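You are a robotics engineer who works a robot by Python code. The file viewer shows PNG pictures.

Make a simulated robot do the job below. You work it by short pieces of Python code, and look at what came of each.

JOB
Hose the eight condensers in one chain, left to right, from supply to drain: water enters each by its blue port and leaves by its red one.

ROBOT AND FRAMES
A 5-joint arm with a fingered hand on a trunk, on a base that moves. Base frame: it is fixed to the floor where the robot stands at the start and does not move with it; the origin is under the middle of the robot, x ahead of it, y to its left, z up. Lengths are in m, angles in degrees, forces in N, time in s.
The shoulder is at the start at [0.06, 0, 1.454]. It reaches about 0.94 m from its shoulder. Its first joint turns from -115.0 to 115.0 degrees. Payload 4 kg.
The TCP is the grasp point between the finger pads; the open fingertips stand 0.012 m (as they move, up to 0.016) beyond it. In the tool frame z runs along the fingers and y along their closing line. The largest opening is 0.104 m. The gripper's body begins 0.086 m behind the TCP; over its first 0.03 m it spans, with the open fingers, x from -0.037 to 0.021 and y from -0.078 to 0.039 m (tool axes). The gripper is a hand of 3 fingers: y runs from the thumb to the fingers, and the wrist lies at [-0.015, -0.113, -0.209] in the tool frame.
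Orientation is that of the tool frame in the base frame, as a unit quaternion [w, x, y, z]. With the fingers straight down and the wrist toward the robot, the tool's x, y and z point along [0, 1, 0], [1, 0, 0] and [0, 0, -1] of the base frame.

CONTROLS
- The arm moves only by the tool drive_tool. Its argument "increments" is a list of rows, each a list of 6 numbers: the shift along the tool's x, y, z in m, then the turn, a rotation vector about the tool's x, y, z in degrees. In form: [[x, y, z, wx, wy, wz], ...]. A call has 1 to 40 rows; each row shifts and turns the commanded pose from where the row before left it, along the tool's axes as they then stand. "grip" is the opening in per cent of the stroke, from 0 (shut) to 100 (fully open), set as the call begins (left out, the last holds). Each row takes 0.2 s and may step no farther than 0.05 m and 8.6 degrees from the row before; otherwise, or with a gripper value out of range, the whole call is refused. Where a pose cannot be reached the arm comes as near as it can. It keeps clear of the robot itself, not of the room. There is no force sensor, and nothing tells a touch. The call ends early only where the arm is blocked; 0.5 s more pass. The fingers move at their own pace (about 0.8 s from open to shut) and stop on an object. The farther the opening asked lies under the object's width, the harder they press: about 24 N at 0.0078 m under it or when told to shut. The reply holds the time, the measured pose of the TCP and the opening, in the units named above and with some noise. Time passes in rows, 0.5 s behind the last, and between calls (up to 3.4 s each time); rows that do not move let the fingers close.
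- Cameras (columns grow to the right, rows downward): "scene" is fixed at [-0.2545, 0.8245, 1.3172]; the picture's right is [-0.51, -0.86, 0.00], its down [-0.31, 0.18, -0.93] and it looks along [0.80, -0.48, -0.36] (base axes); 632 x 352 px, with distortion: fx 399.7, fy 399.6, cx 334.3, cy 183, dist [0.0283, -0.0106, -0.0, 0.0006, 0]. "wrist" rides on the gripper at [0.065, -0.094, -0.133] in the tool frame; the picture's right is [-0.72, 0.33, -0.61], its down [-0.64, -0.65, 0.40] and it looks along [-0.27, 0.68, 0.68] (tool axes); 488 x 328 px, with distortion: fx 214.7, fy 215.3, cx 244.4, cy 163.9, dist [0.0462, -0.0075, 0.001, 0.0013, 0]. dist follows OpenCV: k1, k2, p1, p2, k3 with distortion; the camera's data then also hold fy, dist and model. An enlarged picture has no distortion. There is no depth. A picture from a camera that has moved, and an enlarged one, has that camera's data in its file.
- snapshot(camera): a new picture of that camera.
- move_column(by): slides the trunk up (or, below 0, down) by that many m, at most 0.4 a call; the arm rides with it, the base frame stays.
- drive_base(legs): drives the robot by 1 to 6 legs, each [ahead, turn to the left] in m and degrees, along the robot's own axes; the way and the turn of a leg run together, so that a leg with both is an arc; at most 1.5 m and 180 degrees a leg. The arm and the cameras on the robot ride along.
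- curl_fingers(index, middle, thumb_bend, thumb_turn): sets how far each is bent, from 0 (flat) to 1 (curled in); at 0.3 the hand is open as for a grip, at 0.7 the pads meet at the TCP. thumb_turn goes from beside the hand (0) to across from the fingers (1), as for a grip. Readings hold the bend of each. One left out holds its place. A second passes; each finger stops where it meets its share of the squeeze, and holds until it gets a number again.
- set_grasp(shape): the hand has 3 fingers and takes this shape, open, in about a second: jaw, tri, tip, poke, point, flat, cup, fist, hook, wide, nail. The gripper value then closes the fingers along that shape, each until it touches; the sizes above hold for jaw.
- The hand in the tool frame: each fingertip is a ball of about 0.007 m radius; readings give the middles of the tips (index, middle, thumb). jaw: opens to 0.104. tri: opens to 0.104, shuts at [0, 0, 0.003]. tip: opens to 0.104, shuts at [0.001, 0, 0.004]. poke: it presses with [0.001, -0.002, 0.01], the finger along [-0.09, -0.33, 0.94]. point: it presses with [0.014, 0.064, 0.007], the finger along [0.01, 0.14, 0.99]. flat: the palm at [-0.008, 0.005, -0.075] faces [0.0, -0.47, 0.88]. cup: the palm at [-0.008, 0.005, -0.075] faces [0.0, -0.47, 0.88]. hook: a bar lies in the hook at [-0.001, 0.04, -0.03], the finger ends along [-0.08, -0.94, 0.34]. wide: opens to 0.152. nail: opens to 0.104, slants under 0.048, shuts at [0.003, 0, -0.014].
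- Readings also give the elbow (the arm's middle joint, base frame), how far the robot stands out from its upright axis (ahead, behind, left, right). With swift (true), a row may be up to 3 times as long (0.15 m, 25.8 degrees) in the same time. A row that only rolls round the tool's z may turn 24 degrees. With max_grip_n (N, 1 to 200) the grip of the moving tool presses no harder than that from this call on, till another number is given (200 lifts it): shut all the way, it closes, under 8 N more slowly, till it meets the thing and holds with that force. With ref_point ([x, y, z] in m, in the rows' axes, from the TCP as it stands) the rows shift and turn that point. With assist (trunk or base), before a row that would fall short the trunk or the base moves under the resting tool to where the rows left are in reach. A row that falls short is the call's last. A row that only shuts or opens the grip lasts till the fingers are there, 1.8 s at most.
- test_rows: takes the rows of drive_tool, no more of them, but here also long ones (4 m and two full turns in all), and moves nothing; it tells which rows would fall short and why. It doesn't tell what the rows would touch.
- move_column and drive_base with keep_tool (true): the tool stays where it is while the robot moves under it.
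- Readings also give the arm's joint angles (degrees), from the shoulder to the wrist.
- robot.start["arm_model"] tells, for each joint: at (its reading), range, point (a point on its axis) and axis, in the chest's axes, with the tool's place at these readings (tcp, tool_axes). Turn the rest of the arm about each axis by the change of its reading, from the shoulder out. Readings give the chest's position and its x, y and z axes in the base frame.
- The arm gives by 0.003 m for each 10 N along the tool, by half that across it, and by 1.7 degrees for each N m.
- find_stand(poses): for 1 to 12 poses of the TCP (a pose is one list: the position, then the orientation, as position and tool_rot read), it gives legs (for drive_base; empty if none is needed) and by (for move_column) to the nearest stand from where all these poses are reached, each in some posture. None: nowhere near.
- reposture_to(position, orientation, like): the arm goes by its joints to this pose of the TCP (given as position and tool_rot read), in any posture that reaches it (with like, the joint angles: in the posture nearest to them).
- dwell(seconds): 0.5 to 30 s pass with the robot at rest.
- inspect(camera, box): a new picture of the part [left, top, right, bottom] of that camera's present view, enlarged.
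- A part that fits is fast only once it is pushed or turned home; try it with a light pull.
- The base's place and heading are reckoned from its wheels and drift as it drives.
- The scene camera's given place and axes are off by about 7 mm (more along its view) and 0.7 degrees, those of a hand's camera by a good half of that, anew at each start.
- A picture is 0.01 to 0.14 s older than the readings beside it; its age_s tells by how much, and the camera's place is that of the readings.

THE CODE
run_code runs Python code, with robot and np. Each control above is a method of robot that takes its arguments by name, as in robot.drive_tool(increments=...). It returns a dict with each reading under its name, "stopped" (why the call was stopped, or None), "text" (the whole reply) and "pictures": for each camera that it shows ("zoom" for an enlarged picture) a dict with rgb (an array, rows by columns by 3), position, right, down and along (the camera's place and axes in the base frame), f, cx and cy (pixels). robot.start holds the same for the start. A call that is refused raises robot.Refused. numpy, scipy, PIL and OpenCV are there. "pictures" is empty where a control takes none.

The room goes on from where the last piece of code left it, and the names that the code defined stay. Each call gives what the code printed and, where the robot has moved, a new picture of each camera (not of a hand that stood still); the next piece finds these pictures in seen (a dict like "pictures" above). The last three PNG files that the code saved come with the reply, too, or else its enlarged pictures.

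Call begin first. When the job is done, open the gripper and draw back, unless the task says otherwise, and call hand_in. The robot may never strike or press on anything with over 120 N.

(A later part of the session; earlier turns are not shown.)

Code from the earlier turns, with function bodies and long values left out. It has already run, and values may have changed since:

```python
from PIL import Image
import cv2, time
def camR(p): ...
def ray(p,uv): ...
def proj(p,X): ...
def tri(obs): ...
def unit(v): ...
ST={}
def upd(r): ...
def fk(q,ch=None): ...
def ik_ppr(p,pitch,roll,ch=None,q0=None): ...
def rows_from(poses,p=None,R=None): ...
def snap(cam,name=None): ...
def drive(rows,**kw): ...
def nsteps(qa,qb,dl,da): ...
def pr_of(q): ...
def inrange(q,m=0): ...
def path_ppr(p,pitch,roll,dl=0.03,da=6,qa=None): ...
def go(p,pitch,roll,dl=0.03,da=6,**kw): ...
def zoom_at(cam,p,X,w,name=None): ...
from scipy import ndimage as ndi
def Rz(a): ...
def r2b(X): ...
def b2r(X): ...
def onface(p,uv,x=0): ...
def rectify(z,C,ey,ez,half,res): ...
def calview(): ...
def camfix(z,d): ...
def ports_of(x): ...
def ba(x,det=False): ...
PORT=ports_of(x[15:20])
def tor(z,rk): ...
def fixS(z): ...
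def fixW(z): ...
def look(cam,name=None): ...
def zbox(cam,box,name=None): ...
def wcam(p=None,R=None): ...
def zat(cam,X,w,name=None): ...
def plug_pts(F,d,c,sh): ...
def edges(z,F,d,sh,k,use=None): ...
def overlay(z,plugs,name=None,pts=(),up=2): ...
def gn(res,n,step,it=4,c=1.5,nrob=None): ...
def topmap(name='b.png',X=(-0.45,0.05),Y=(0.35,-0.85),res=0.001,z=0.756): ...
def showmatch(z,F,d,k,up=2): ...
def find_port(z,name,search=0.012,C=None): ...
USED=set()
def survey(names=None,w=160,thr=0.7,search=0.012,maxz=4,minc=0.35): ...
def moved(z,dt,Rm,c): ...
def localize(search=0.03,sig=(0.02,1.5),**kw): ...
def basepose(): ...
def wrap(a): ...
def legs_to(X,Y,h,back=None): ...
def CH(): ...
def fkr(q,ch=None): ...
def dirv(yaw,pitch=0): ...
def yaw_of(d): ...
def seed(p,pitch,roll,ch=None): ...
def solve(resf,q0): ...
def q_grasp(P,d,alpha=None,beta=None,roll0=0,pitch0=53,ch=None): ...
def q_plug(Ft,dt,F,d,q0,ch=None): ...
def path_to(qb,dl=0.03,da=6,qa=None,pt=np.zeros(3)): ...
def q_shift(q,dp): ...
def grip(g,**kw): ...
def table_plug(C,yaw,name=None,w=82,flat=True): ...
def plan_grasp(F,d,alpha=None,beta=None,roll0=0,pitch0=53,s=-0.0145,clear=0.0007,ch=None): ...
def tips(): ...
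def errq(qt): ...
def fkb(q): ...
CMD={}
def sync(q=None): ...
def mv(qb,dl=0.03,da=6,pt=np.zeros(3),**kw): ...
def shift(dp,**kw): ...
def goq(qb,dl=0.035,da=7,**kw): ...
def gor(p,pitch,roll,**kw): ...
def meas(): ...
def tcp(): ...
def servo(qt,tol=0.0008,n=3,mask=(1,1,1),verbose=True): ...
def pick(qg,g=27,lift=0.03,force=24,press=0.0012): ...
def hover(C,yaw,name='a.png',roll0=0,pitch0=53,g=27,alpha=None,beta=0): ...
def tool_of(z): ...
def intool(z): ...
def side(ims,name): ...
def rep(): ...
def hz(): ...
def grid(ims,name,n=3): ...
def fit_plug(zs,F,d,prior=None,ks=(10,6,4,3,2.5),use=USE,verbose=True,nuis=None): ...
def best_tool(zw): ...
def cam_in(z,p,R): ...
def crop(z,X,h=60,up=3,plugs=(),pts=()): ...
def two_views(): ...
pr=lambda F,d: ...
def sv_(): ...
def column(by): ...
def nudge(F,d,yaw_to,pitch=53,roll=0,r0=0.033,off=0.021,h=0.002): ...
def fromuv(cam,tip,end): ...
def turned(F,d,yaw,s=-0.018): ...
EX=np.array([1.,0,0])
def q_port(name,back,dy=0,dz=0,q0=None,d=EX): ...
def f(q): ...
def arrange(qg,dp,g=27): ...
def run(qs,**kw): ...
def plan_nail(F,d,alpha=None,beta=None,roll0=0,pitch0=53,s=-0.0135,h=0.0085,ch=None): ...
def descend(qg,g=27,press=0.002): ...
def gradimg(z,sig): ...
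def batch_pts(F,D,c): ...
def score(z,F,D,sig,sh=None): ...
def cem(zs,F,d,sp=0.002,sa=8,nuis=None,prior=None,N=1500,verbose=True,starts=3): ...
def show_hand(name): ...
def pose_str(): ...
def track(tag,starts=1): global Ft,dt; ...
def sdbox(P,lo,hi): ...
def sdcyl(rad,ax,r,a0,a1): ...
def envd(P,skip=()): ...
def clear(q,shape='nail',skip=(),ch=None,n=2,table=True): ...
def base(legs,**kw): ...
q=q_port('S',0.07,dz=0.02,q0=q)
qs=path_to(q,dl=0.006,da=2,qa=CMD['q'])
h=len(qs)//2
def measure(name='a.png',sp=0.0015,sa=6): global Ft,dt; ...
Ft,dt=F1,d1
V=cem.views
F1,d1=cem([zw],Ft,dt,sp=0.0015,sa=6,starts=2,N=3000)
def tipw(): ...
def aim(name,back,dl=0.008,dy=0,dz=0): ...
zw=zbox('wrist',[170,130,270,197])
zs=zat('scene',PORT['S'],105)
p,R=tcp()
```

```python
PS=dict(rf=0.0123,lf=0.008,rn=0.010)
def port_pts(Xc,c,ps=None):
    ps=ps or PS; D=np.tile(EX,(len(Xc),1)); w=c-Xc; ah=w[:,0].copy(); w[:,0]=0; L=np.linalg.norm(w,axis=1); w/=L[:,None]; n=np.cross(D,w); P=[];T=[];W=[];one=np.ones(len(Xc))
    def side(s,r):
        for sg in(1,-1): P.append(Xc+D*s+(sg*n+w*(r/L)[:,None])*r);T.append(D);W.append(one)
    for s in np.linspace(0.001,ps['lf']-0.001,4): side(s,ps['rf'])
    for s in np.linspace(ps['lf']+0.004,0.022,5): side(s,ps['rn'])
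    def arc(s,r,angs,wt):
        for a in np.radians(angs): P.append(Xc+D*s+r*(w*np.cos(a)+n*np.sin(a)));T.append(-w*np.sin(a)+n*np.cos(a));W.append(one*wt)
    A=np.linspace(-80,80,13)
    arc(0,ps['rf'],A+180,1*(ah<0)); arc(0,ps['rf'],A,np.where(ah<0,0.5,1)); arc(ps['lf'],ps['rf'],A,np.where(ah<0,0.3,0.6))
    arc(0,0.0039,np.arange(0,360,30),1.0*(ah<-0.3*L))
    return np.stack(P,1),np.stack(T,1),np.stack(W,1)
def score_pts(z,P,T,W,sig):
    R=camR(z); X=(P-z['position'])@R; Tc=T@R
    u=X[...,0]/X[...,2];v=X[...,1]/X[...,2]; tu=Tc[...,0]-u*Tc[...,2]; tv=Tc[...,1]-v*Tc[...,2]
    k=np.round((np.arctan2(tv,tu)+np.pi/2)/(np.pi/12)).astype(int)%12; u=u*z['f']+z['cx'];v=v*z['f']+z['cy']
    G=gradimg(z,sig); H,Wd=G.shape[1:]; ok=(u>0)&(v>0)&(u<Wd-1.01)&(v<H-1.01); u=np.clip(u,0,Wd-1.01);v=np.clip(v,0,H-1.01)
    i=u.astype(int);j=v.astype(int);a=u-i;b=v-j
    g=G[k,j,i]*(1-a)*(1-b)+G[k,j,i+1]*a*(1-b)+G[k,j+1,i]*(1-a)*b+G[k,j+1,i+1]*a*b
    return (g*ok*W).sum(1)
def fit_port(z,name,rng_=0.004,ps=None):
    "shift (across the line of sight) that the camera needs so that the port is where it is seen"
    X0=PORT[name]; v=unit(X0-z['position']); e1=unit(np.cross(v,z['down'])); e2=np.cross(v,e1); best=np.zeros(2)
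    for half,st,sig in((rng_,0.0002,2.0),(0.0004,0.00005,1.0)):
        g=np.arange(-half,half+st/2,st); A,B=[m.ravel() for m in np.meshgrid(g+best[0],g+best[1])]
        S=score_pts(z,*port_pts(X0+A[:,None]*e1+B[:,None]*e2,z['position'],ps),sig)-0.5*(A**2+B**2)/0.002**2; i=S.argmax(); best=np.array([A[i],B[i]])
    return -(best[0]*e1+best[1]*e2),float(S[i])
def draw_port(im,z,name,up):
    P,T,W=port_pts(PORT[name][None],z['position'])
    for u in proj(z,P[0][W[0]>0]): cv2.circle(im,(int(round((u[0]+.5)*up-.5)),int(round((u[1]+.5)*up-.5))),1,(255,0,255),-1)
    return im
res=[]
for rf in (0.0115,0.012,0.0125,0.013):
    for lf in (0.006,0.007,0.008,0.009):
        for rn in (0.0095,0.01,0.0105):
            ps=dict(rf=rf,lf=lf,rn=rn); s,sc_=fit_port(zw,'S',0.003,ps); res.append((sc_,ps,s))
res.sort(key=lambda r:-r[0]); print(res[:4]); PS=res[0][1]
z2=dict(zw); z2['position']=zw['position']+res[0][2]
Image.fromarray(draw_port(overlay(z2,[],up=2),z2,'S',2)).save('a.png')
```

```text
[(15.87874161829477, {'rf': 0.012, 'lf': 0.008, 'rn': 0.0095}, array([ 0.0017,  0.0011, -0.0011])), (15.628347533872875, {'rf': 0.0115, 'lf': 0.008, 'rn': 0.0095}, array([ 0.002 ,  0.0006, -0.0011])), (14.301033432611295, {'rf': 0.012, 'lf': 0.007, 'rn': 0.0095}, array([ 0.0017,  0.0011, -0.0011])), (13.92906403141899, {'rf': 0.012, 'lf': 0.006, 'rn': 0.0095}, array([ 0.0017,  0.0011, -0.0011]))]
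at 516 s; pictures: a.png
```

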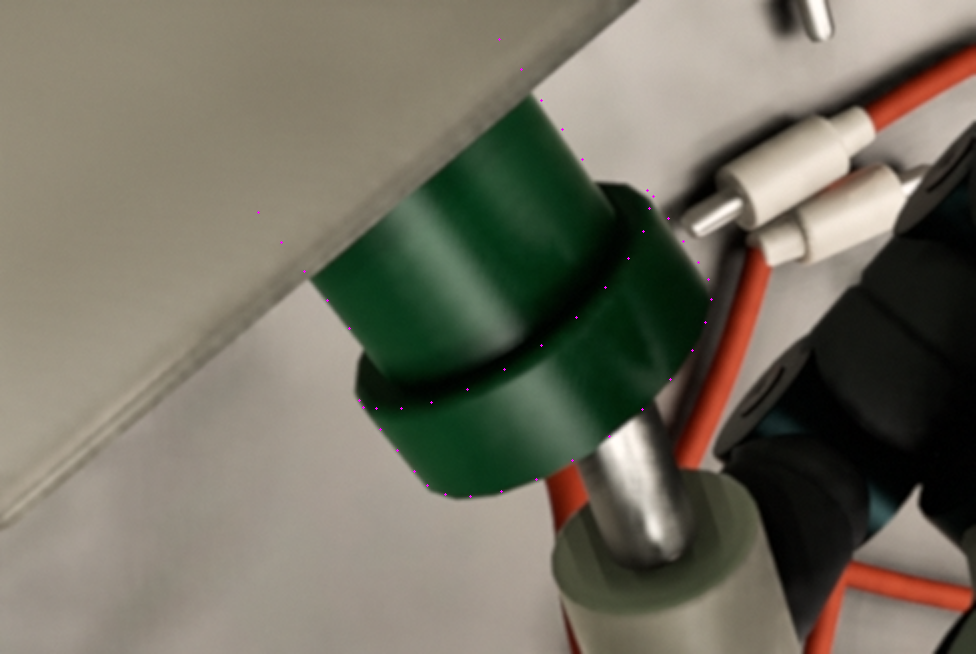

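```python
PS=dict(rf=0.0118,lf=0.008,rn=0.0093)
def rel(name,out='a.png',sa=3,sp=0.0015,starts=2,scene=True):
    global Ft,dt
    c=wcam(); T,D=tipw(); zw=zat('wrist',T-D*0.007,88); p,R=best_tool(zw)
    c=wcam(p,R); zw.update({k:c[k] for k in('position','right','down','along')})
    s,sc_=fit_port(zw,name); zw['position']=zw['position']+s; p=p+s
    zs=[zw]+([zat('scene',T-D*0.01,105)] if scene else [])
    F,d=cem(zs,p+R@Ft,R@dt,sp=sp,sa=sa,nuis=[0,0.0002][:len(zs)],starts=starts,verbose=False); V=cem.views
    e=F+d*0.014-PORT[name]; Fh,dh=R.T@(F-p),R.T@d
    print(f'tip-port {(e*1000).round(1)} dir yaw {yaw_of(d):.1f} pitch {np.degrees(np.arcsin(d[2])):.1f} | cam shift {(s*1000).round(1)} sc {sc_:.0f}/{cem.score:.0f} | in hand tip {((Fh+dh*0.014)*1000).round(1)} d {dh.round(3)} gap {ST["gap"]}')
    rel.im=[draw_port(overlay(V[0],[(F,d)],up=1),V[0],name,1)]+([crop(V[1],T-D*0.01,h=55,up=3,plugs=[(F,d)],pts=[PORT[name]])] if scene else [])
    if out: side(rel.im,out)
    rel.hand=(Fh,dh); return e,d
Ft,dt=np.array([0.0292,-0.0002,-0.0309])-0.014*unit([0.822,0.009,-0.569]),unit([0.822,0.009,-0.569])
IM=[]
for i in range(3):
    e,d=rel('S'); IM+=rel.im
    if np.hypot(e[1],e[2])<0.0007: break
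    shift([-0.004-e[0],-e[1],-e[2]])
grid(IM,'a.png',2)
```

```text
tip-port [-4.4 -2.1 -1.6] dir yaw -10.8 pitch 13.5 | cam shift [ 1.   0.4 -0.6] sc 19/44 | in hand tip [ 28.7   0.7 -30.2] d [ 0.823  0.024 -0.568] gap 0.0076
tip-port [-4.2  0.1  0.4] dir yaw -10.9 pitch 13.3 | cam shift [ 1.4 -0.5 -0.5] sc 17/48 | in hand tip [ 28.7   0.8 -30.2] d [ 0.824  0.028 -0.566] gap 0.0076
at 517 s; pictures: scene, wrist, a.png
```

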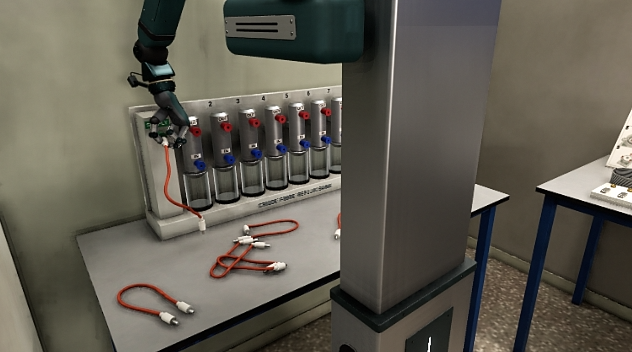

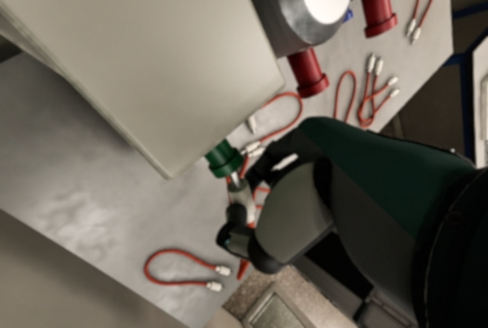

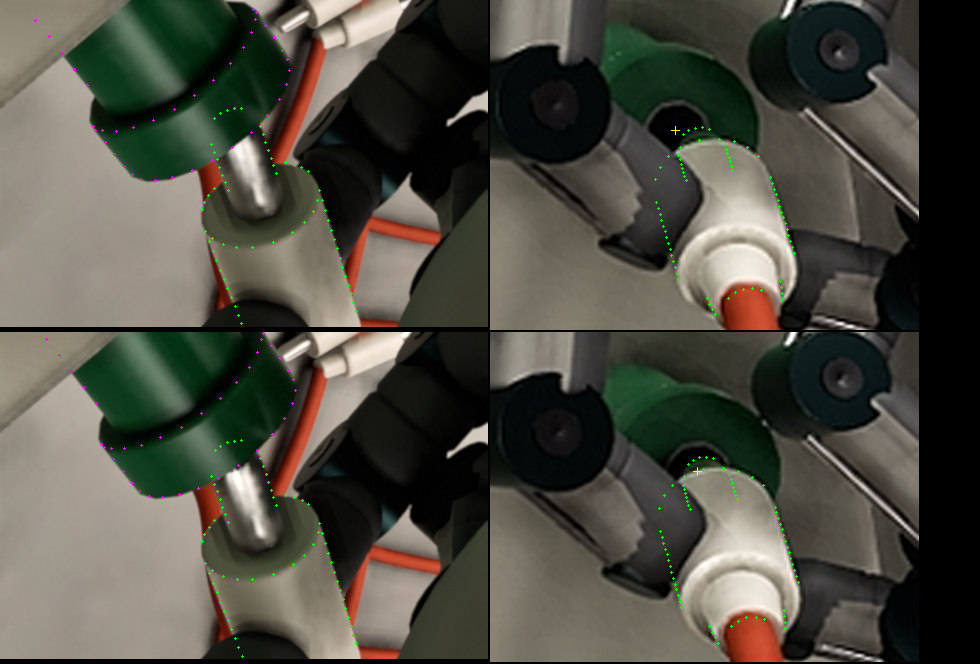

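```python
Ft,dt=rel.hand; IM=[]
shift([0.0075,-0.0002,-0.0003],dl=0.0025); e,d=rel('S'); IM+=rel.im; Ft,dt=rel.hand
if np.hypot(e[1],e[2])<0.0015 and e[0]>0.001:
    shift([0.002,-0.0025,0.003],dl=0.0015); e,d=rel('S',sa=5); IM+=rel.im; Ft,dt=rel.hand
grid(IM,'a.png',2)
```

```text
tip-port [ 2.  -0.1  0.6] dir yaw -10.7 pitch 14.4 | cam shift [ 0.9 -0.3 -0.4] sc 15/47 | in hand tip [ 28.4   0.1 -31.1] d [ 0.816  0.011 -0.578] gap 0.0078
tip-port [ 2.8 -0.2  0.6] dir yaw -7.0 pitch 11.8 | cam shift [ 0.6  0.1 -0.3] sc 16/43 | in hand tip [ 29.2  -1.  -29.4] d [ 0.855 -0.015 -0.518] gap 0.0077
at 520 s; pictures: scene, wrist, a.png
```

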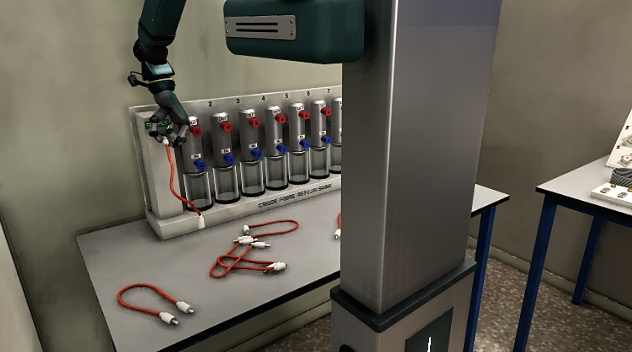

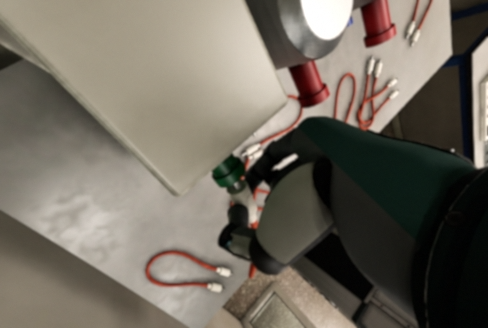

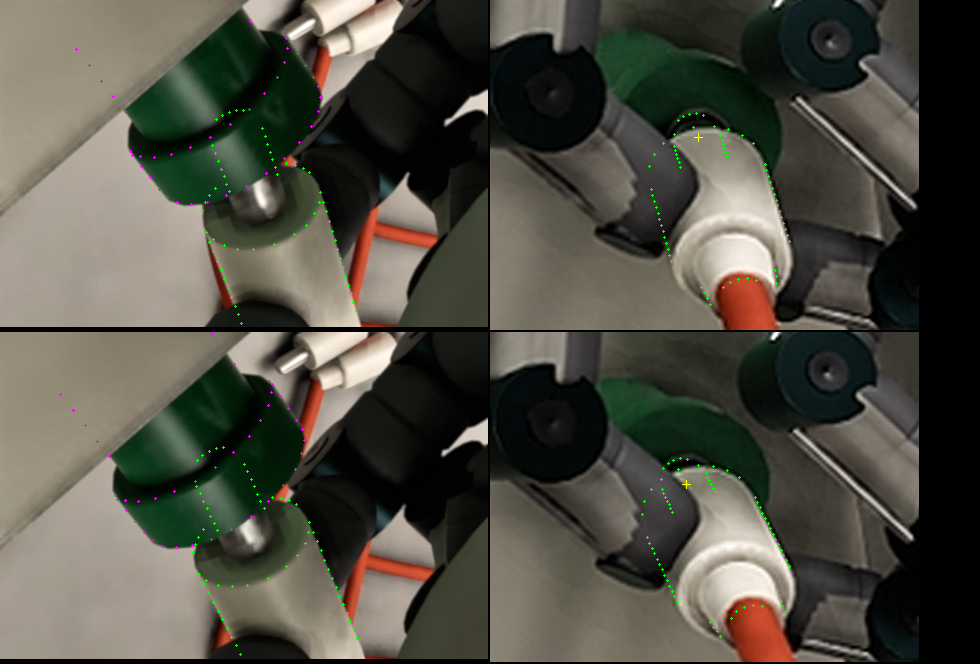

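```python
IM=[]
for adv in (0.0015,0.002,0.004,0.004):
    L=0.029; shift([adv,0.7*L*d[1],0.7*L*d[2]],dl=0.0015); e,d=rel('S',sa=5); IM+=rel.im; Ft,dt=rel.hand; print(clear(ST['q']),(tcp()[0]-fkr(CMD['q'])[0])*1000)
    if np.hypot(e[1],e[2])>0.003: break
grid(IM,'a.png',2)
```

```text
tip-port [ 6.6 -0.1  0.9] dir yaw -1.9 pitch 5.5 | cam shift [ 1.3  0.  -0.7] sc 16/46 | in hand tip [ 31.3  -1.4 -25.4] d [ 0.919 -0.034 -0.392] gap 0.0072
[(14, 'blkS', 11), (17, 'S', 20)] [-3.4887  0.7277 -2.6137]
tip-port [ 7.2 -0.2  0.1] dir yaw 0.1 pitch 1.5 | cam shift [ 0.8 -0.4 -0.3] sc 16/46 | in hand tip [ 31.6  -0.7 -22.2] d [ 0.95  -0.027 -0.312] gap 0.0071
[(14, 'blkS', 11), (15, 'S', 20)] [-2.8818  0.3618 -3.2944]
OFF by [-0.0053  0.0006 -0.0041]
tip-port [ 8.4 -0.3 -0.3] dir yaw -1.5 pitch 0.4 | cam shift [ 0.5  0.6 -0.4] sc 15/45 | in hand tip [ 31.2   0.2 -22.2] d [ 0.95   0.006 -0.312] gap 0.0072
[(13, 'blkS', 11), (13, 'S', 20)] [-5.1483  0.0325 -3.5636]
OFF by [-0.0054  0.0004 -0.004 ]
tip-port [10.2 -0.   0. ] dir yaw 0.5 pitch 1.1 | cam shift [ 1.5 -0.3 -0.8] sc 13/43 | in hand tip [ 30.6  -0.5 -21.4] d [ 0.952 -0.03  -0.304] gap 0.0071
[(10, 'S', 20), (12, 'blkS', 11)] [-6.6198  0.5996 -4.5335]
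at 526 s; pictures: scene, wrist, a.png
```

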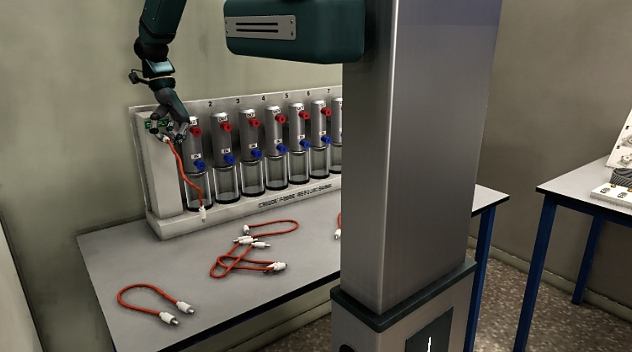

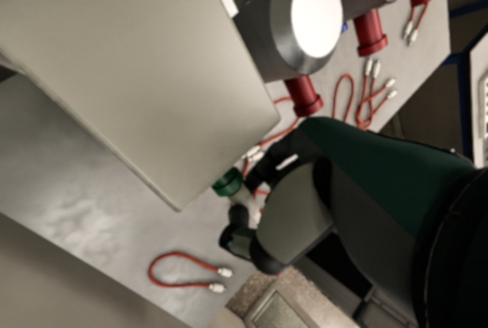

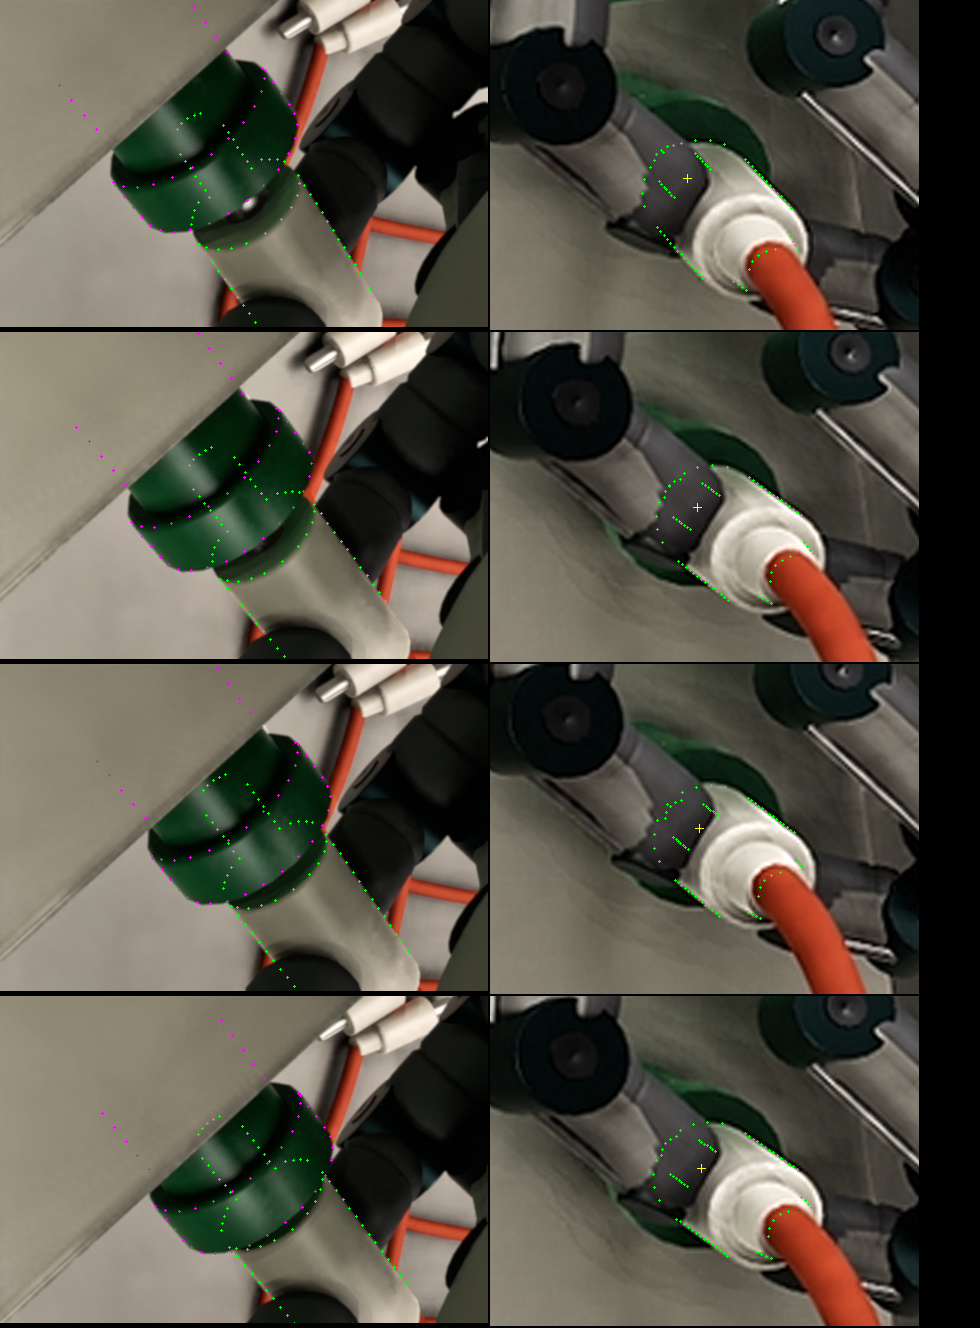

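```python
def rel(name,out='a.png',sa=3,sp=0.0015,starts=2,scene=True,w=95):
    global Ft,dt
    c=wcam(); T,D=tipw(); zw=zat('wrist',T-D*0.016,w); p,R=best_tool(zw)
    c=wcam(p,R); zw.update({k:c[k] for k in('position','right','down','along')})
    s,sc_=fit_port(zw,name); zw['position']=zw['position']+s; p=p+s
    zs=[zw]+([zat('scene',T-D*0.01,105)] if scene else [])
    F,d=cem(zs,p+R@Ft,R@dt,sp=sp,sa=sa,nuis=[0,0.0002][:len(zs)],starts=starts,verbose=False); V=cem.views
    e=F+d*0.014-PORT[name]; Fh,dh=R.T@(F-p),R.T@d
    print(f'tip-port {(e*1000).round(1)} yaw {yaw_of(d):.1f} pitch {np.degrees(np.arcsin(d[2])):.1f} | shift {(s*1000).round(1)} sc {sc_:.0f}/{cem.score:.0f} | hand tip {((Fh+dh*0.014)*1000).round(1)} d {dh.round(2)} gap {ST["gap"]} | X {p[0]*1000:.1f} lag {((tcp()[0]-fkr(CMD["q"])[0])*1000).round(1)}')
    rel.im=[draw_port(overlay(V[0],[(F,d)],up=1),V[0],name,1)]+([crop(V[1],T-D*0.01,h=55,up=3,plugs=[(F,d)],pts=[PORT[name]])] if scene else [])
    if out: side(rel.im,out)
    rel.hand=(Fh,dh); return e,d
def run(qs,**kw):
    for i in range(0,len(qs),40):
        c=qs[i:i+40]; r=upd(robot.drive_tool(increments=rows_from([fk(x) for x in c],*fk(CMD['q'])),**kw)); CMD['q']=np.array(c[-1])
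        if r.get('stopped') or 'short' in r['text']: print('!!',r['text']); raise RuntimeError('stopped')
        if abs(ST['cp'][2]-CMD['cp'][2])>0.006:
            print('trunk moved',ST['cp'][2]-CMD['cp'][2]); p,R=fk(CMD['q'],(np.r_[ST['cp'][:2],CMD['cp'][2]],ST['cR'])); CMD['q']=ik_ppr(p,*pr_of(CMD['q']),q0=CMD['q'])[0]; CMD['cp']=ST['cp'].copy()
    return r
IM=[]
for adv in (0.003,0.003,0.003):
    shift([adv,0,0],dl=0.0015); e,d=rel('S'); IM+=rel.im; Ft,dt=rel.hand
grid(IM,'a.png',2)
```

```text
tip-port [12.1  1.   1.2] yaw 1.1 pitch 1.6 | shift [ 0.9  0.3 -0.6] sc 14/36 | hand tip [ 28.7  -1.9 -21.4] d [ 0.95 -0.04 -0.3 ] gap 0.0071 | X -21.4 lag [-6.   1.7 -4.9]
tip-port [12.   0.8  0.9] yaw 1.1 pitch 1.6 | shift [ 0.6  0.3 -0.4] sc 14/39 | hand tip [ 28.   -2.1 -21.4] d [ 0.95 -0.05 -0.3 ] gap 0.0071 | X -20.9 lag [-7.3  0.6 -5.5]
tip-port [11.8  0.3  0.7] yaw 0.6 pitch 1.1 | shift [ 1.4 -0.1 -0.9] sc 13/37 | hand tip [ 25.8  -1.5 -21. ] d [ 0.95 -0.04 -0.3 ] gap 0.0062 | X -18.8 lag [-8.2  1.2 -4.5]
at 529 s; pictures: scene, wrist, a.png
```

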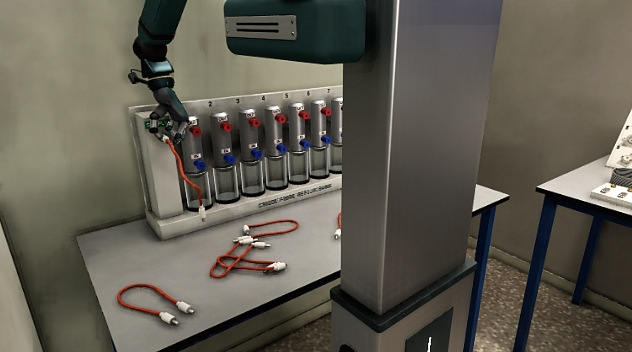

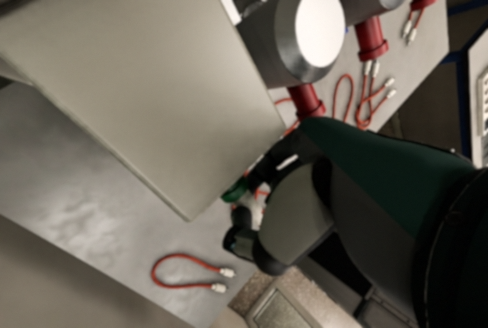

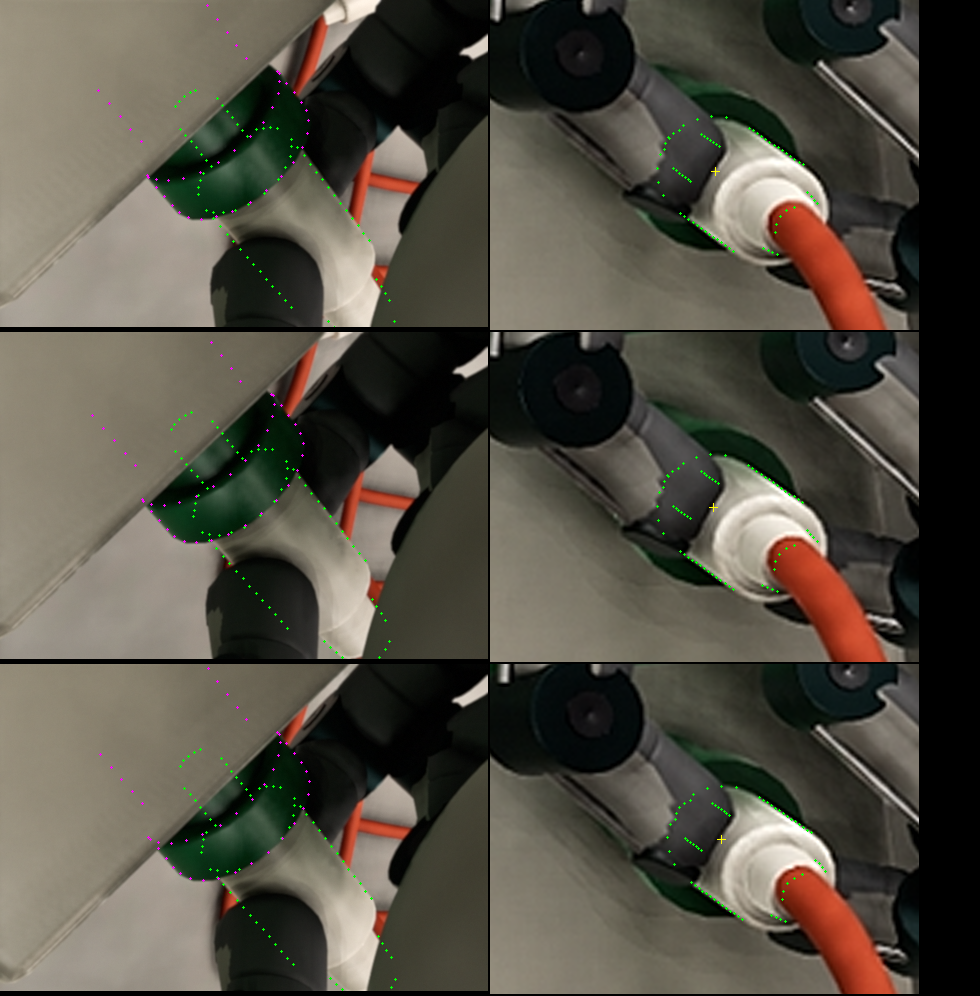

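```python
shift([-0.007,0,-0.002],dl=0.003); print((tcp()[0]-fkr(CMD['q'])[0])*1000)
grip(26); shift([-0.02,0,0.025],dl=0.006); shift([-0.03,0,0.03],dl=0.01)
USED.add('S')
gor([-0.10,0.02,1.09],62,20,dl=0.015)
zw=zat('wrist',PORT['S']-[0.01,0,0],90); zs=zat('scene',PORT['S'],105)
s,_=fit_port(zw,'S'); zw['position']=zw['position']+s
F,d=cem([zw,zs],PORT['S']-[0.001,0,0],EX,sp=0.002,sa=3,nuis=[0,0.0002]); print((F-PORT['S'])*1000,d)
side([overlay(zw,[(F,d)],up=2),crop(zs,PORT['S'],h=55,up=4)],'a.png')
```

```text
[-3.5357  1.7493 -1.7861]
score 56.8 shift [-0. -0.]
[ 0.2914 -0.0966 -0.0175] [ 0.9997 -0.0025  0.0257]
at 538 s; pictures: scene, wrist, a.png
```

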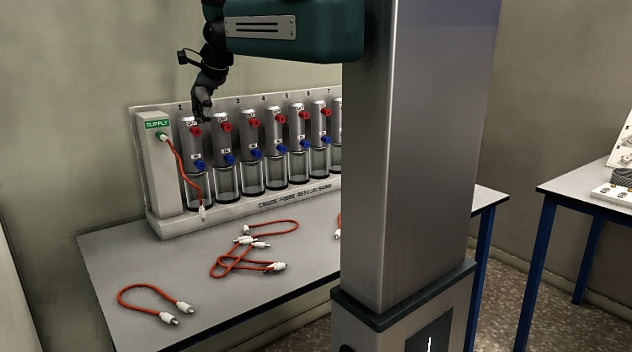

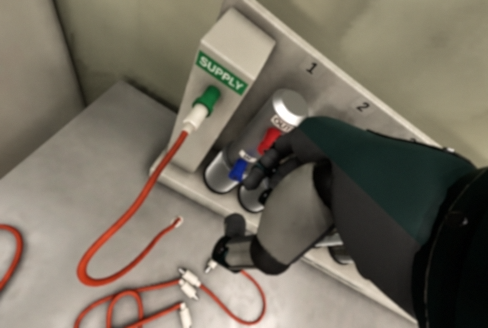

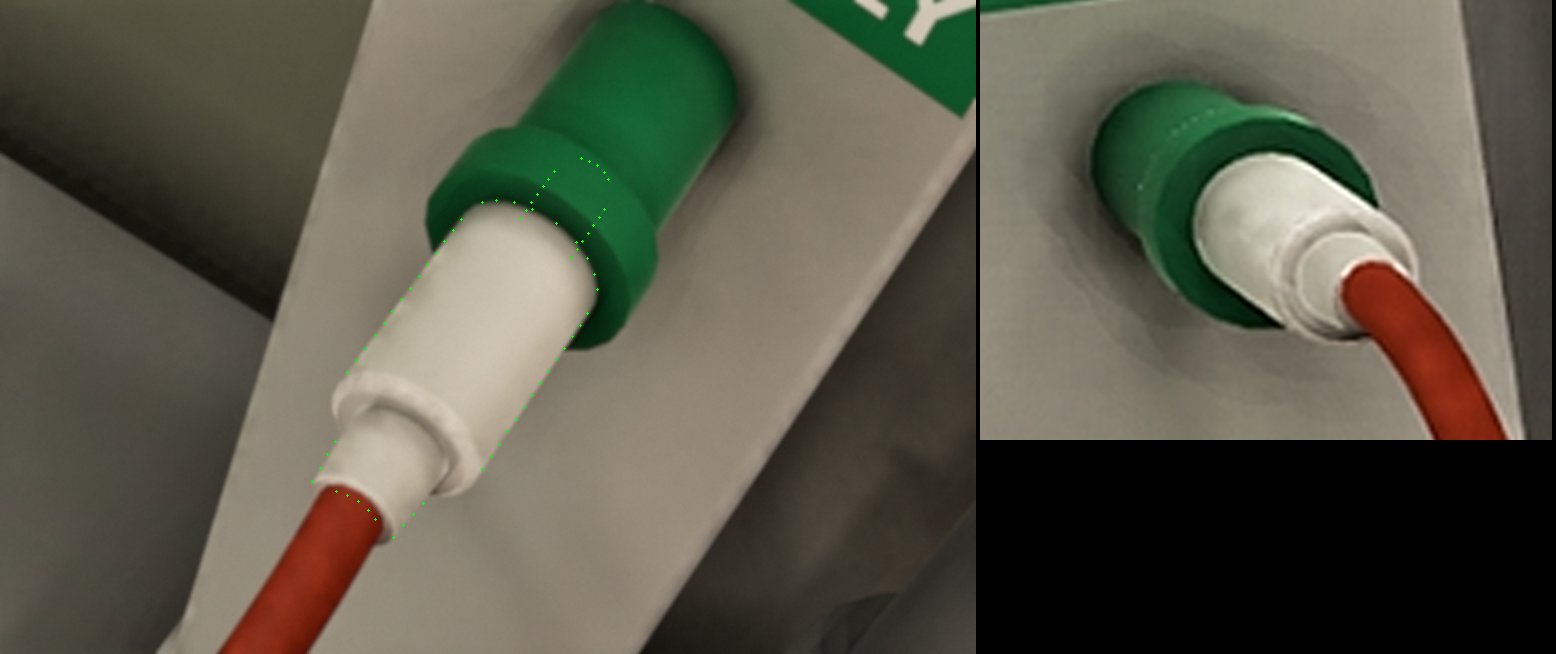

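```python
wv=look('wrist'); sv=look('scene')
X,e=tri([(sv,(203,213)),(wv,(177,222))]); print(X,e)
def hang(X,name='a.png',w=90):
    zw=zat('wrist',X,w); zs=zat('scene',X,105); F,d=cem([zw,zs],X+[0,0,-0.0135],[0,0,-1.],sp=0.003,sa=8,nuis=[0,0.001]); V=cem.views
    side([overlay(zw,[(F,d)],up=1),crop(V[1],X,h=55,up=3,plugs=[(F,d)])],name); print('centre',F-d*0.0135,'d',d); return F,d
F,d=hang(X)
def hose_px(z):
    im=z['rgb'].astype(float); return (im[...,0]>70)&(im[...,0]>1.9*im[...,1])&(im[...,1]>im[...,2]*1.15)
for uv in [(183,133),(160,170),(130,210),(95,245),(82,272),(100,283),(135,262),(165,232)]:
    o,v=ray(wv,uv); P=o+v*np.arange(0.1,0.5,0.002)[:,None]; u=proj(sv,P); m=ndi.distance_transform_edt(~hose_px(sv)); dd=ndi.map_coordinates(m,[u[:,1],u[:,0]],order=1,cval=99); ok=(u[:,1]<210)&(u[:,0]<205)&(u[:,1]>137); dd[~ok]=99; print(uv,P[dd<dd.min()+0.3].mean(0),dd.min())
```

```text
[-0.0773  0.0382  0.8386] [0.0006679119966836256, 0.000667911996683631]
score 58.2 shift [-0.4 -0.1]
centre [-0.0766  0.0401  0.8405] d [-0.014   0.0024 -0.9999]
(183, 133) [-0.04    0.0936  1.0506] 0.08076059168341773
(160, 170) [-0.0811  0.0929  1.0335] 0.0
(130, 210) [-0.1243  0.0957  1.0179] 0.0
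(95, 245) [-0.1606  0.1032  1.0104] 0.0
(82, 272) [-0.1828  0.1017  0.9856] 0.0
(100, 283) [-0.1869  0.0842  0.9662] 0.0
(135, 262) [-0.1591  0.0657  0.9325] 0.0
(165, 232) [-0.1118  0.0518  0.9112] 0.0
at 538 s; pictures: a.png
```

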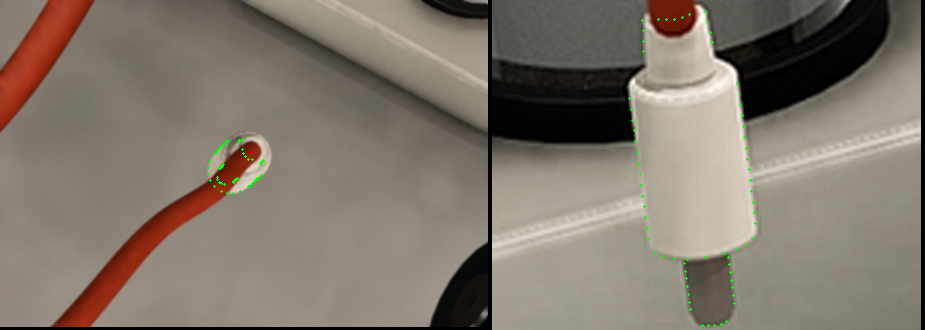

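```python
def ch_at(X,Y,h,z=None): return np.array([X,Y,CH()[0][2] if z is None else z]),Rz(h)
Fh,dh=F.copy(),d.copy()
CHK=np.array([0,0,0.004])
def q_axis(C,d,Ct,dtl,pitch,roll,ch=None): return q_plug(Ct,dtl,C,d,seed(C,pitch,roll,ch),ch)
for Y in (-0.25,-0.33,-0.40):
    ch=ch_at(-0.61,Y,10,1.45)
    q,e=q_axis(Fh-dh*0.015,dh,CHK,np.array([0,0,1.]),53,0,ch); p,R=fk(q,ch); print(Y,'grasp',q.round(1),round(e,2),'x bearing',round(yaw_of(R[:,0])),clear(q,'jaw',ch=ch))
    q,e=q_axis(PORT['B1']-EX*0.015,EX,CHK,np.array([0,0,1.]),20,-120,ch); p,R=fk(q,ch); print('   insert',q.round(1),np.round(pr_of(q)),round(e,2),'x',R[:,0],clear(q,'jaw',ch=ch,n=3))
```

```text
-0.25 grasp [-18.9  92.5  77.  -25.8   0.8] 0.0 x bearing 118 [(32, 'B1', 5), (59, 'base', 24)]
   insert [ -17.9   92.8   88.7  -66.1 -129. ] [  25. -129.] 0.0 x [ 0.     -0.7125 -0.7017] [(8, 'B1', 23), (36, 'c1', 23), (51, 'blkS', 24)]
-0.33 grasp [-25.7  95.6  65.7 -17.7   1. ] 0.0 x bearing 125 [(33, 'B1', 5), (58, 'blkS', 5)]
   insert [ -24.5   99.    77.   -71.7 -109.6] [  14. -110.] 0.0 x [ 0.     -0.4078 -0.9131] [(8, 'B1', 23), (36, 'c1', 23), (51, 'blkS', 24)]
-0.4 grasp [-30.8 100.7  50.9  -8.1   1. ] 0.0 x bearing 130 [(34, 'B1', 5), (57, 'blkS', 5)]
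   insert [-29.2 110.5  56.1 -78.1 -88.1] [ -1. -88.] 2.23 x [-0.0016  0.0408 -0.9992] [(7, 'B1', 20), (36, 'c1', 20), (51, 'B2', 21)]
at 538 s; pictures: none, as the robot has not moved
```

```python
def park():
    p,R=tcp(); pi,ro=pr_of(CMD['q'])
    if p[2]<1.15: gor([min(p[0],-0.14),p[1],1.2],min(max(pi,50),90),ro,dl=0.025)
    q=ik_ppr(ST['cp']+ST['cR']@np.array([0.47,0,1.2-ST['cp'][2]]),60,30)[0]; goq(q)
def goto_base(X,Y,h=0,loc=True):
    b=basepose(); dy=Y-b[1]
    if abs(dy)>0.02:
        Xm=min(X,b[0]-0.35*abs(dy),-0.68) if abs(dy)>0.12 else min(X,b[0]-abs(dy))
        Xm=max(Xm,-0.95); L=legs_to(Xm,Y,0,back=True if Xm<b[0] else None)
        if X-Xm>0.01: L+=[[float(X-Xm),0]]
        if abs(h)>1: L+=[[0,float(h)]]
    else: L=[[0,float(-b[2])],[float(X-b[0]),0],[0,float(h)]]
    L=[l for l in L if abs(l[0])>0.004 or abs(l[1])>0.7]; print(np.round(L,3).tolist()); base(L)
    if loc: relocate()
def relocate(Y=None,z=1.16):
    b=basepose(); Y=b[1]-0.05 if Y is None else Y
    gor([max(-0.2,b[0]+0.44),Y,z],42,45); x=localize(search=0.035)
    if x is not None and np.abs(x[:2]).max()>8: localize(search=0.008,sig=(0.003,0.2))
    print('base',basepose())
upd(robot.set_grasp(shape='jaw')); grip(30)
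park(); goto_base(-0.61,-0.33,0)
```

```text
[[0.0, 68.204], [-0.244, 0.0], [0.0, -70.71], [0.075, 0.0]]
base [-0.5917 -0.3343  1.9057]
Traceback (most recent call last):
  File "code77", line 18, in relocate
    gor([max(-0.2,b[0]+0.44),Y,z],42,45); x=localize(search=0.035)
    ~~~^^^^^^^^^^^^^^^^^^^^^^^^^^^^^^^^^
  File "code28", line 24, in gor
    q,e=ik_ppr(np.array(p,float),pitch,roll,CH()); assert e<1e-4,'unreachable'; return mv(q,**kw)
                                                                                       ~~^^^^^^^^
  File "code28", line 19, in mv
    def mv(qb,dl=0.03,da=6,pt=np.zeros(3),**kw): return run(path_to(qb,dl,da,qa=CMD['q'],pt=pt),**kw)
                                                            ~~~~~~~^^^^^^^^^^^^^^^^^^^^^^^^^^^^
  File "code25", line 30, in path_to
    q,e=solve(f,q+(qb-qa)/n); assert e<0.05 and inrange(q),('path',t,q,e); qs.append(q)
                                     ^^^^^^^^^^^^^^^^^^^^^
AssertionError: ('path', np.float64(0.6666666666666666), array([ 11.2231,  37.4505, 147.3407, -46.7854,  40.    ]), 9.020562075079397e-14)
at 552 s; pictures: scene, wrist
```

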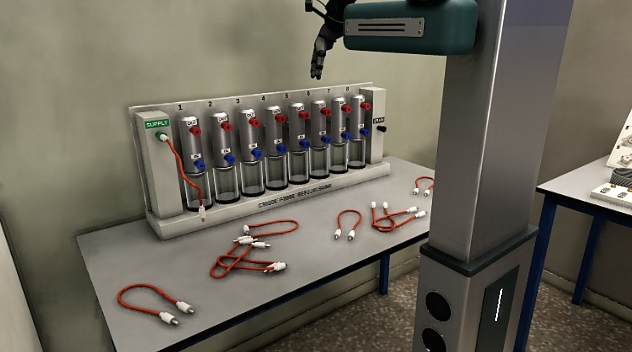

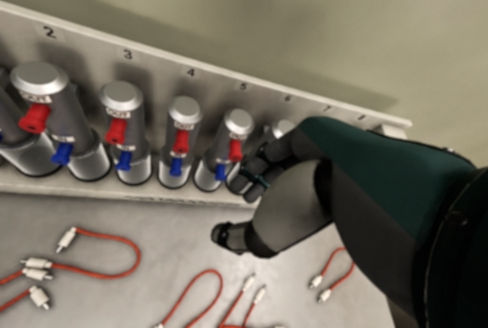

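```python
def relocate(Y=None):
    b=basepose(); Y=b[1]+0.12 if Y is None else Y
    for X,z,pi in[(-0.2,1.14,42),(-0.16,1.12,42),(-0.14,1.11,44),(-0.12,1.09,46),(-0.11,1.08,50)]:
        q,e=ik_ppr(np.array([X,Y,z]),pi,45,CH())
        if e<1e-4 and inrange(q,2): break
    goq(q); x=localize(search=0.035)
    if x is not None and np.abs(x[:2]).max()>8: localize(search=0.008,sig=(0.003,0.2))
    print('base',basepose())
relocate()
qg,e=q_axis(Fh-dh*0.015,dh,CHK,np.array([0,0,1.]),53,0); p,R=fkr(qg); print(qg,e,R[:,0])
qv=q_shift(qg,-0.05*R[:,0]+[-0.015,0,0.035]); print(clear(qv,'jaw'))
mv(q_shift(qv,[-0.03,-0.04,0.03]),dl=0.02); mv(qv,dl=0.012)
Fh,dh=hang(Fh-dh*0.0135)
```

```text
loc ['R1', 'B1', 'R2', 'B2', 'B3', 'R3'] d [-8.12  0.79 -1.48 -0.15  0.03  0.02] sd [0.43 0.53 0.35 0.08 0.05 0.06] maxres 0.225
loc ['R1', 'B1', 'R2', 'B2', 'R3', 'B3'] d [ 0.08 -0.   -0.08  0.01  0.03  0.02] sd [0.41 0.49 0.33 0.07 0.05 0.06] maxres 0.175
base [-0.6003 -0.3326  1.7633]
[-35.4159  99.3562  60.7638 -16.5548   0.9851] 4.0799123156576296e-07 [-0.593   0.8051  0.0103]
[(19, 'B1', 5), (41, 'c1', 5)]
score 65.3 shift [-0.2  0.2]
centre [-0.0785  0.0406  0.8409] d [ 0.0027  0.0024 -1.    ]
at 559 s; pictures: scene, wrist, a.png
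```

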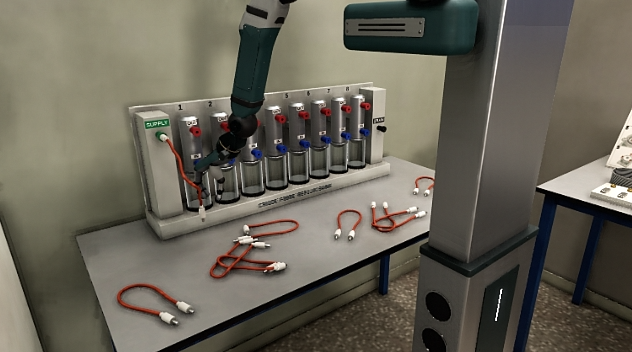

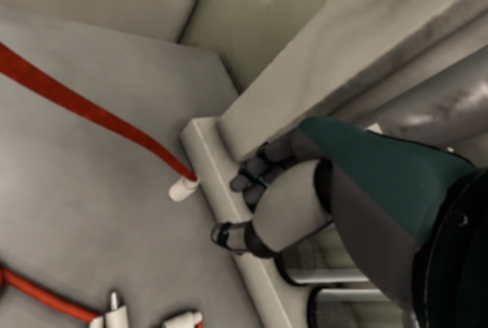

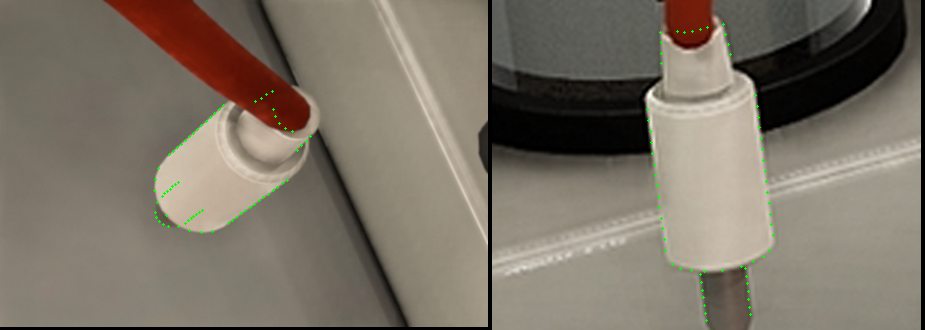

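```python
upd(robot.set_grasp(shape='tri')); grip(30)
CHK=np.array([0,0.001,0.0035]); EZ=np.array([0,0,1.])
qg,e=q_axis(Fh-dh*0.016,dh,CHK,EZ,53,0); p,R=fkr(qg)
q1=q_shift(qg,-0.035*R[:,0]); mv(q1,dl=0.008); servo(q1)
shift(0.035*R[:,0],dl=0.006); servo(qg,tol=0.0007)
Fh2,dh2=hang(Fh-dh*0.0135,'b.png'); p,R=tcp(); Ft,dt=R.T@(Fh2-p),R.T@dh2; print(Ft-dt*0.016,dt)
```

```text
servo err [0.3 0.1 0.8]
servo err [ 0.3 -0.2  0.4]
score 57.3 shift [0.6 0.7]
centre [-0.0793  0.04    0.8405] d [ 0.0035  0.0011 -1.    ]
[ 0.0002 -0.      0.0044] [-0.0074  0.0052  1.    ]
at 567 s; pictures: scene, wrist, b.png
```

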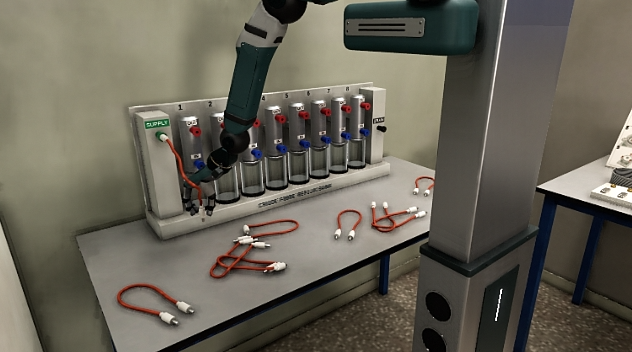

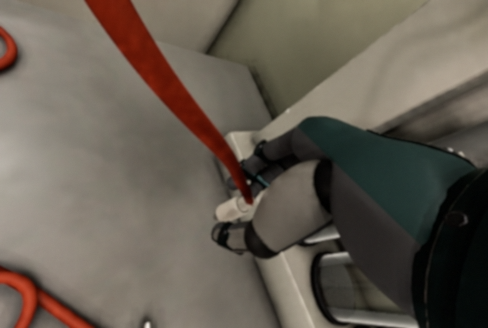

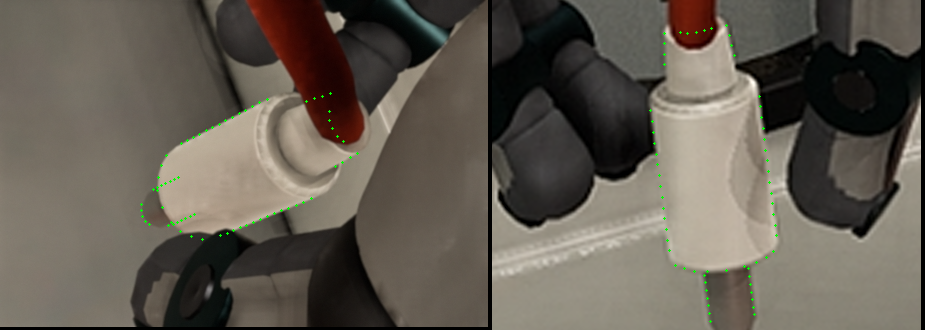

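```python
r=grip(0,max_grip_n=14); rep()
HB=[192,170,192+88,170+59]
zw,zs=measure('a.png'); upd(robot.dwell(seconds=2)); rep(); zw,zs=measure('b.png')
```

```text
gap 0.0083 [ 0.0086  0.0082 -0.0078  0.0093  0.     -0.0139] err [-1.9  1.7  0.7]
score 43.8 shift [-0.1 -0.1]
C [-1.   0.5  6.4] tip [-1.8  0.1 33.9] d [-0.03  -0.014  0.999]
gap 0.0074 [ 0.0086  0.0082 -0.0078  0.0093  0.0007 -0.0113] err [-1.9  1.7  0.7]
score 43.0 shift [0.3 0.2]
C [-1.1  0.9  6.3] tip [-1.8 -0.7 33.7] d [-0.023 -0.059  0.998]
at 570 s; pictures: scene, wrist, a.png, b.png
```

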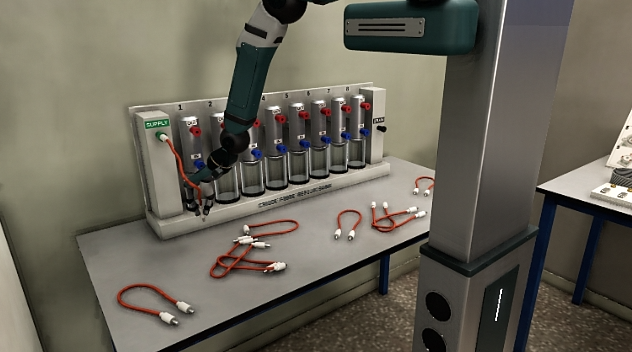

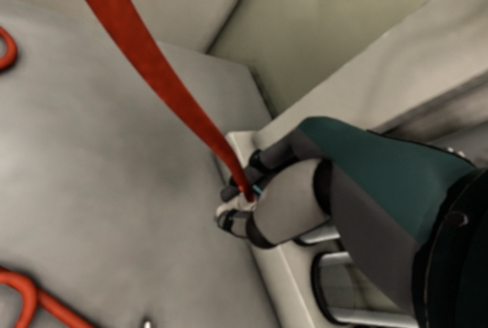

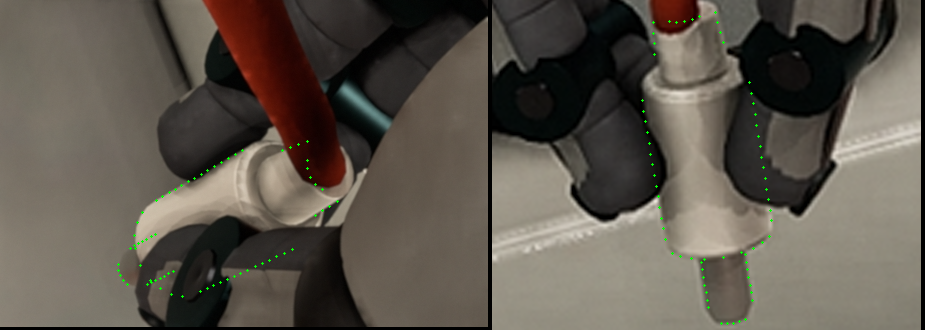

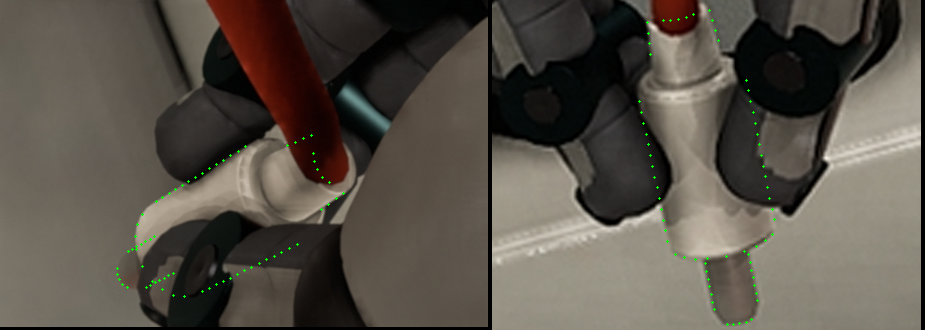

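```python
IM=[]
q=q_port('B1',0.035,q0=seed(PORT['B1']-[0.06,0,0],14,-110)); qs=path_to(q,dl=0.007,da=3.5,qa=CMD['q'],pt=Ft); print(q,len(qs),min(clear(x,'jaw')[0] for x in qs))
h=len(qs)//2
run(qs[:h]); track('half'); SI=[zat('scene',tcp()[0],170)['rgb']]
run(qs[h:]); track('end'); SI.append(zat('scene',tcp()[0],170)['rgb']); rep()
grid(IM+SI,'a.png',2)
```

```text
[ -36.953   101.9311   80.2634  -79.5505 -103.2837] 33 (38, 'B1', 5)
half C [-1.6  1.5  7.1] tip [-2.  -0.5 34.5] d [-0.016 -0.073  0.997] sc 23 gap 0.0076
end C [-2.2  2.   7.8] tip [-3.2  0.5 35.2] d [-0.037 -0.054  0.998] sc 18 gap 0.0072
gap 0.0072 [ 0.0086  0.0067 -0.0078  0.0093 -0.0002 -0.0118] err [-1.2  0.7  0.8]
at 578 s; pictures: scene, wrist, a.png
```

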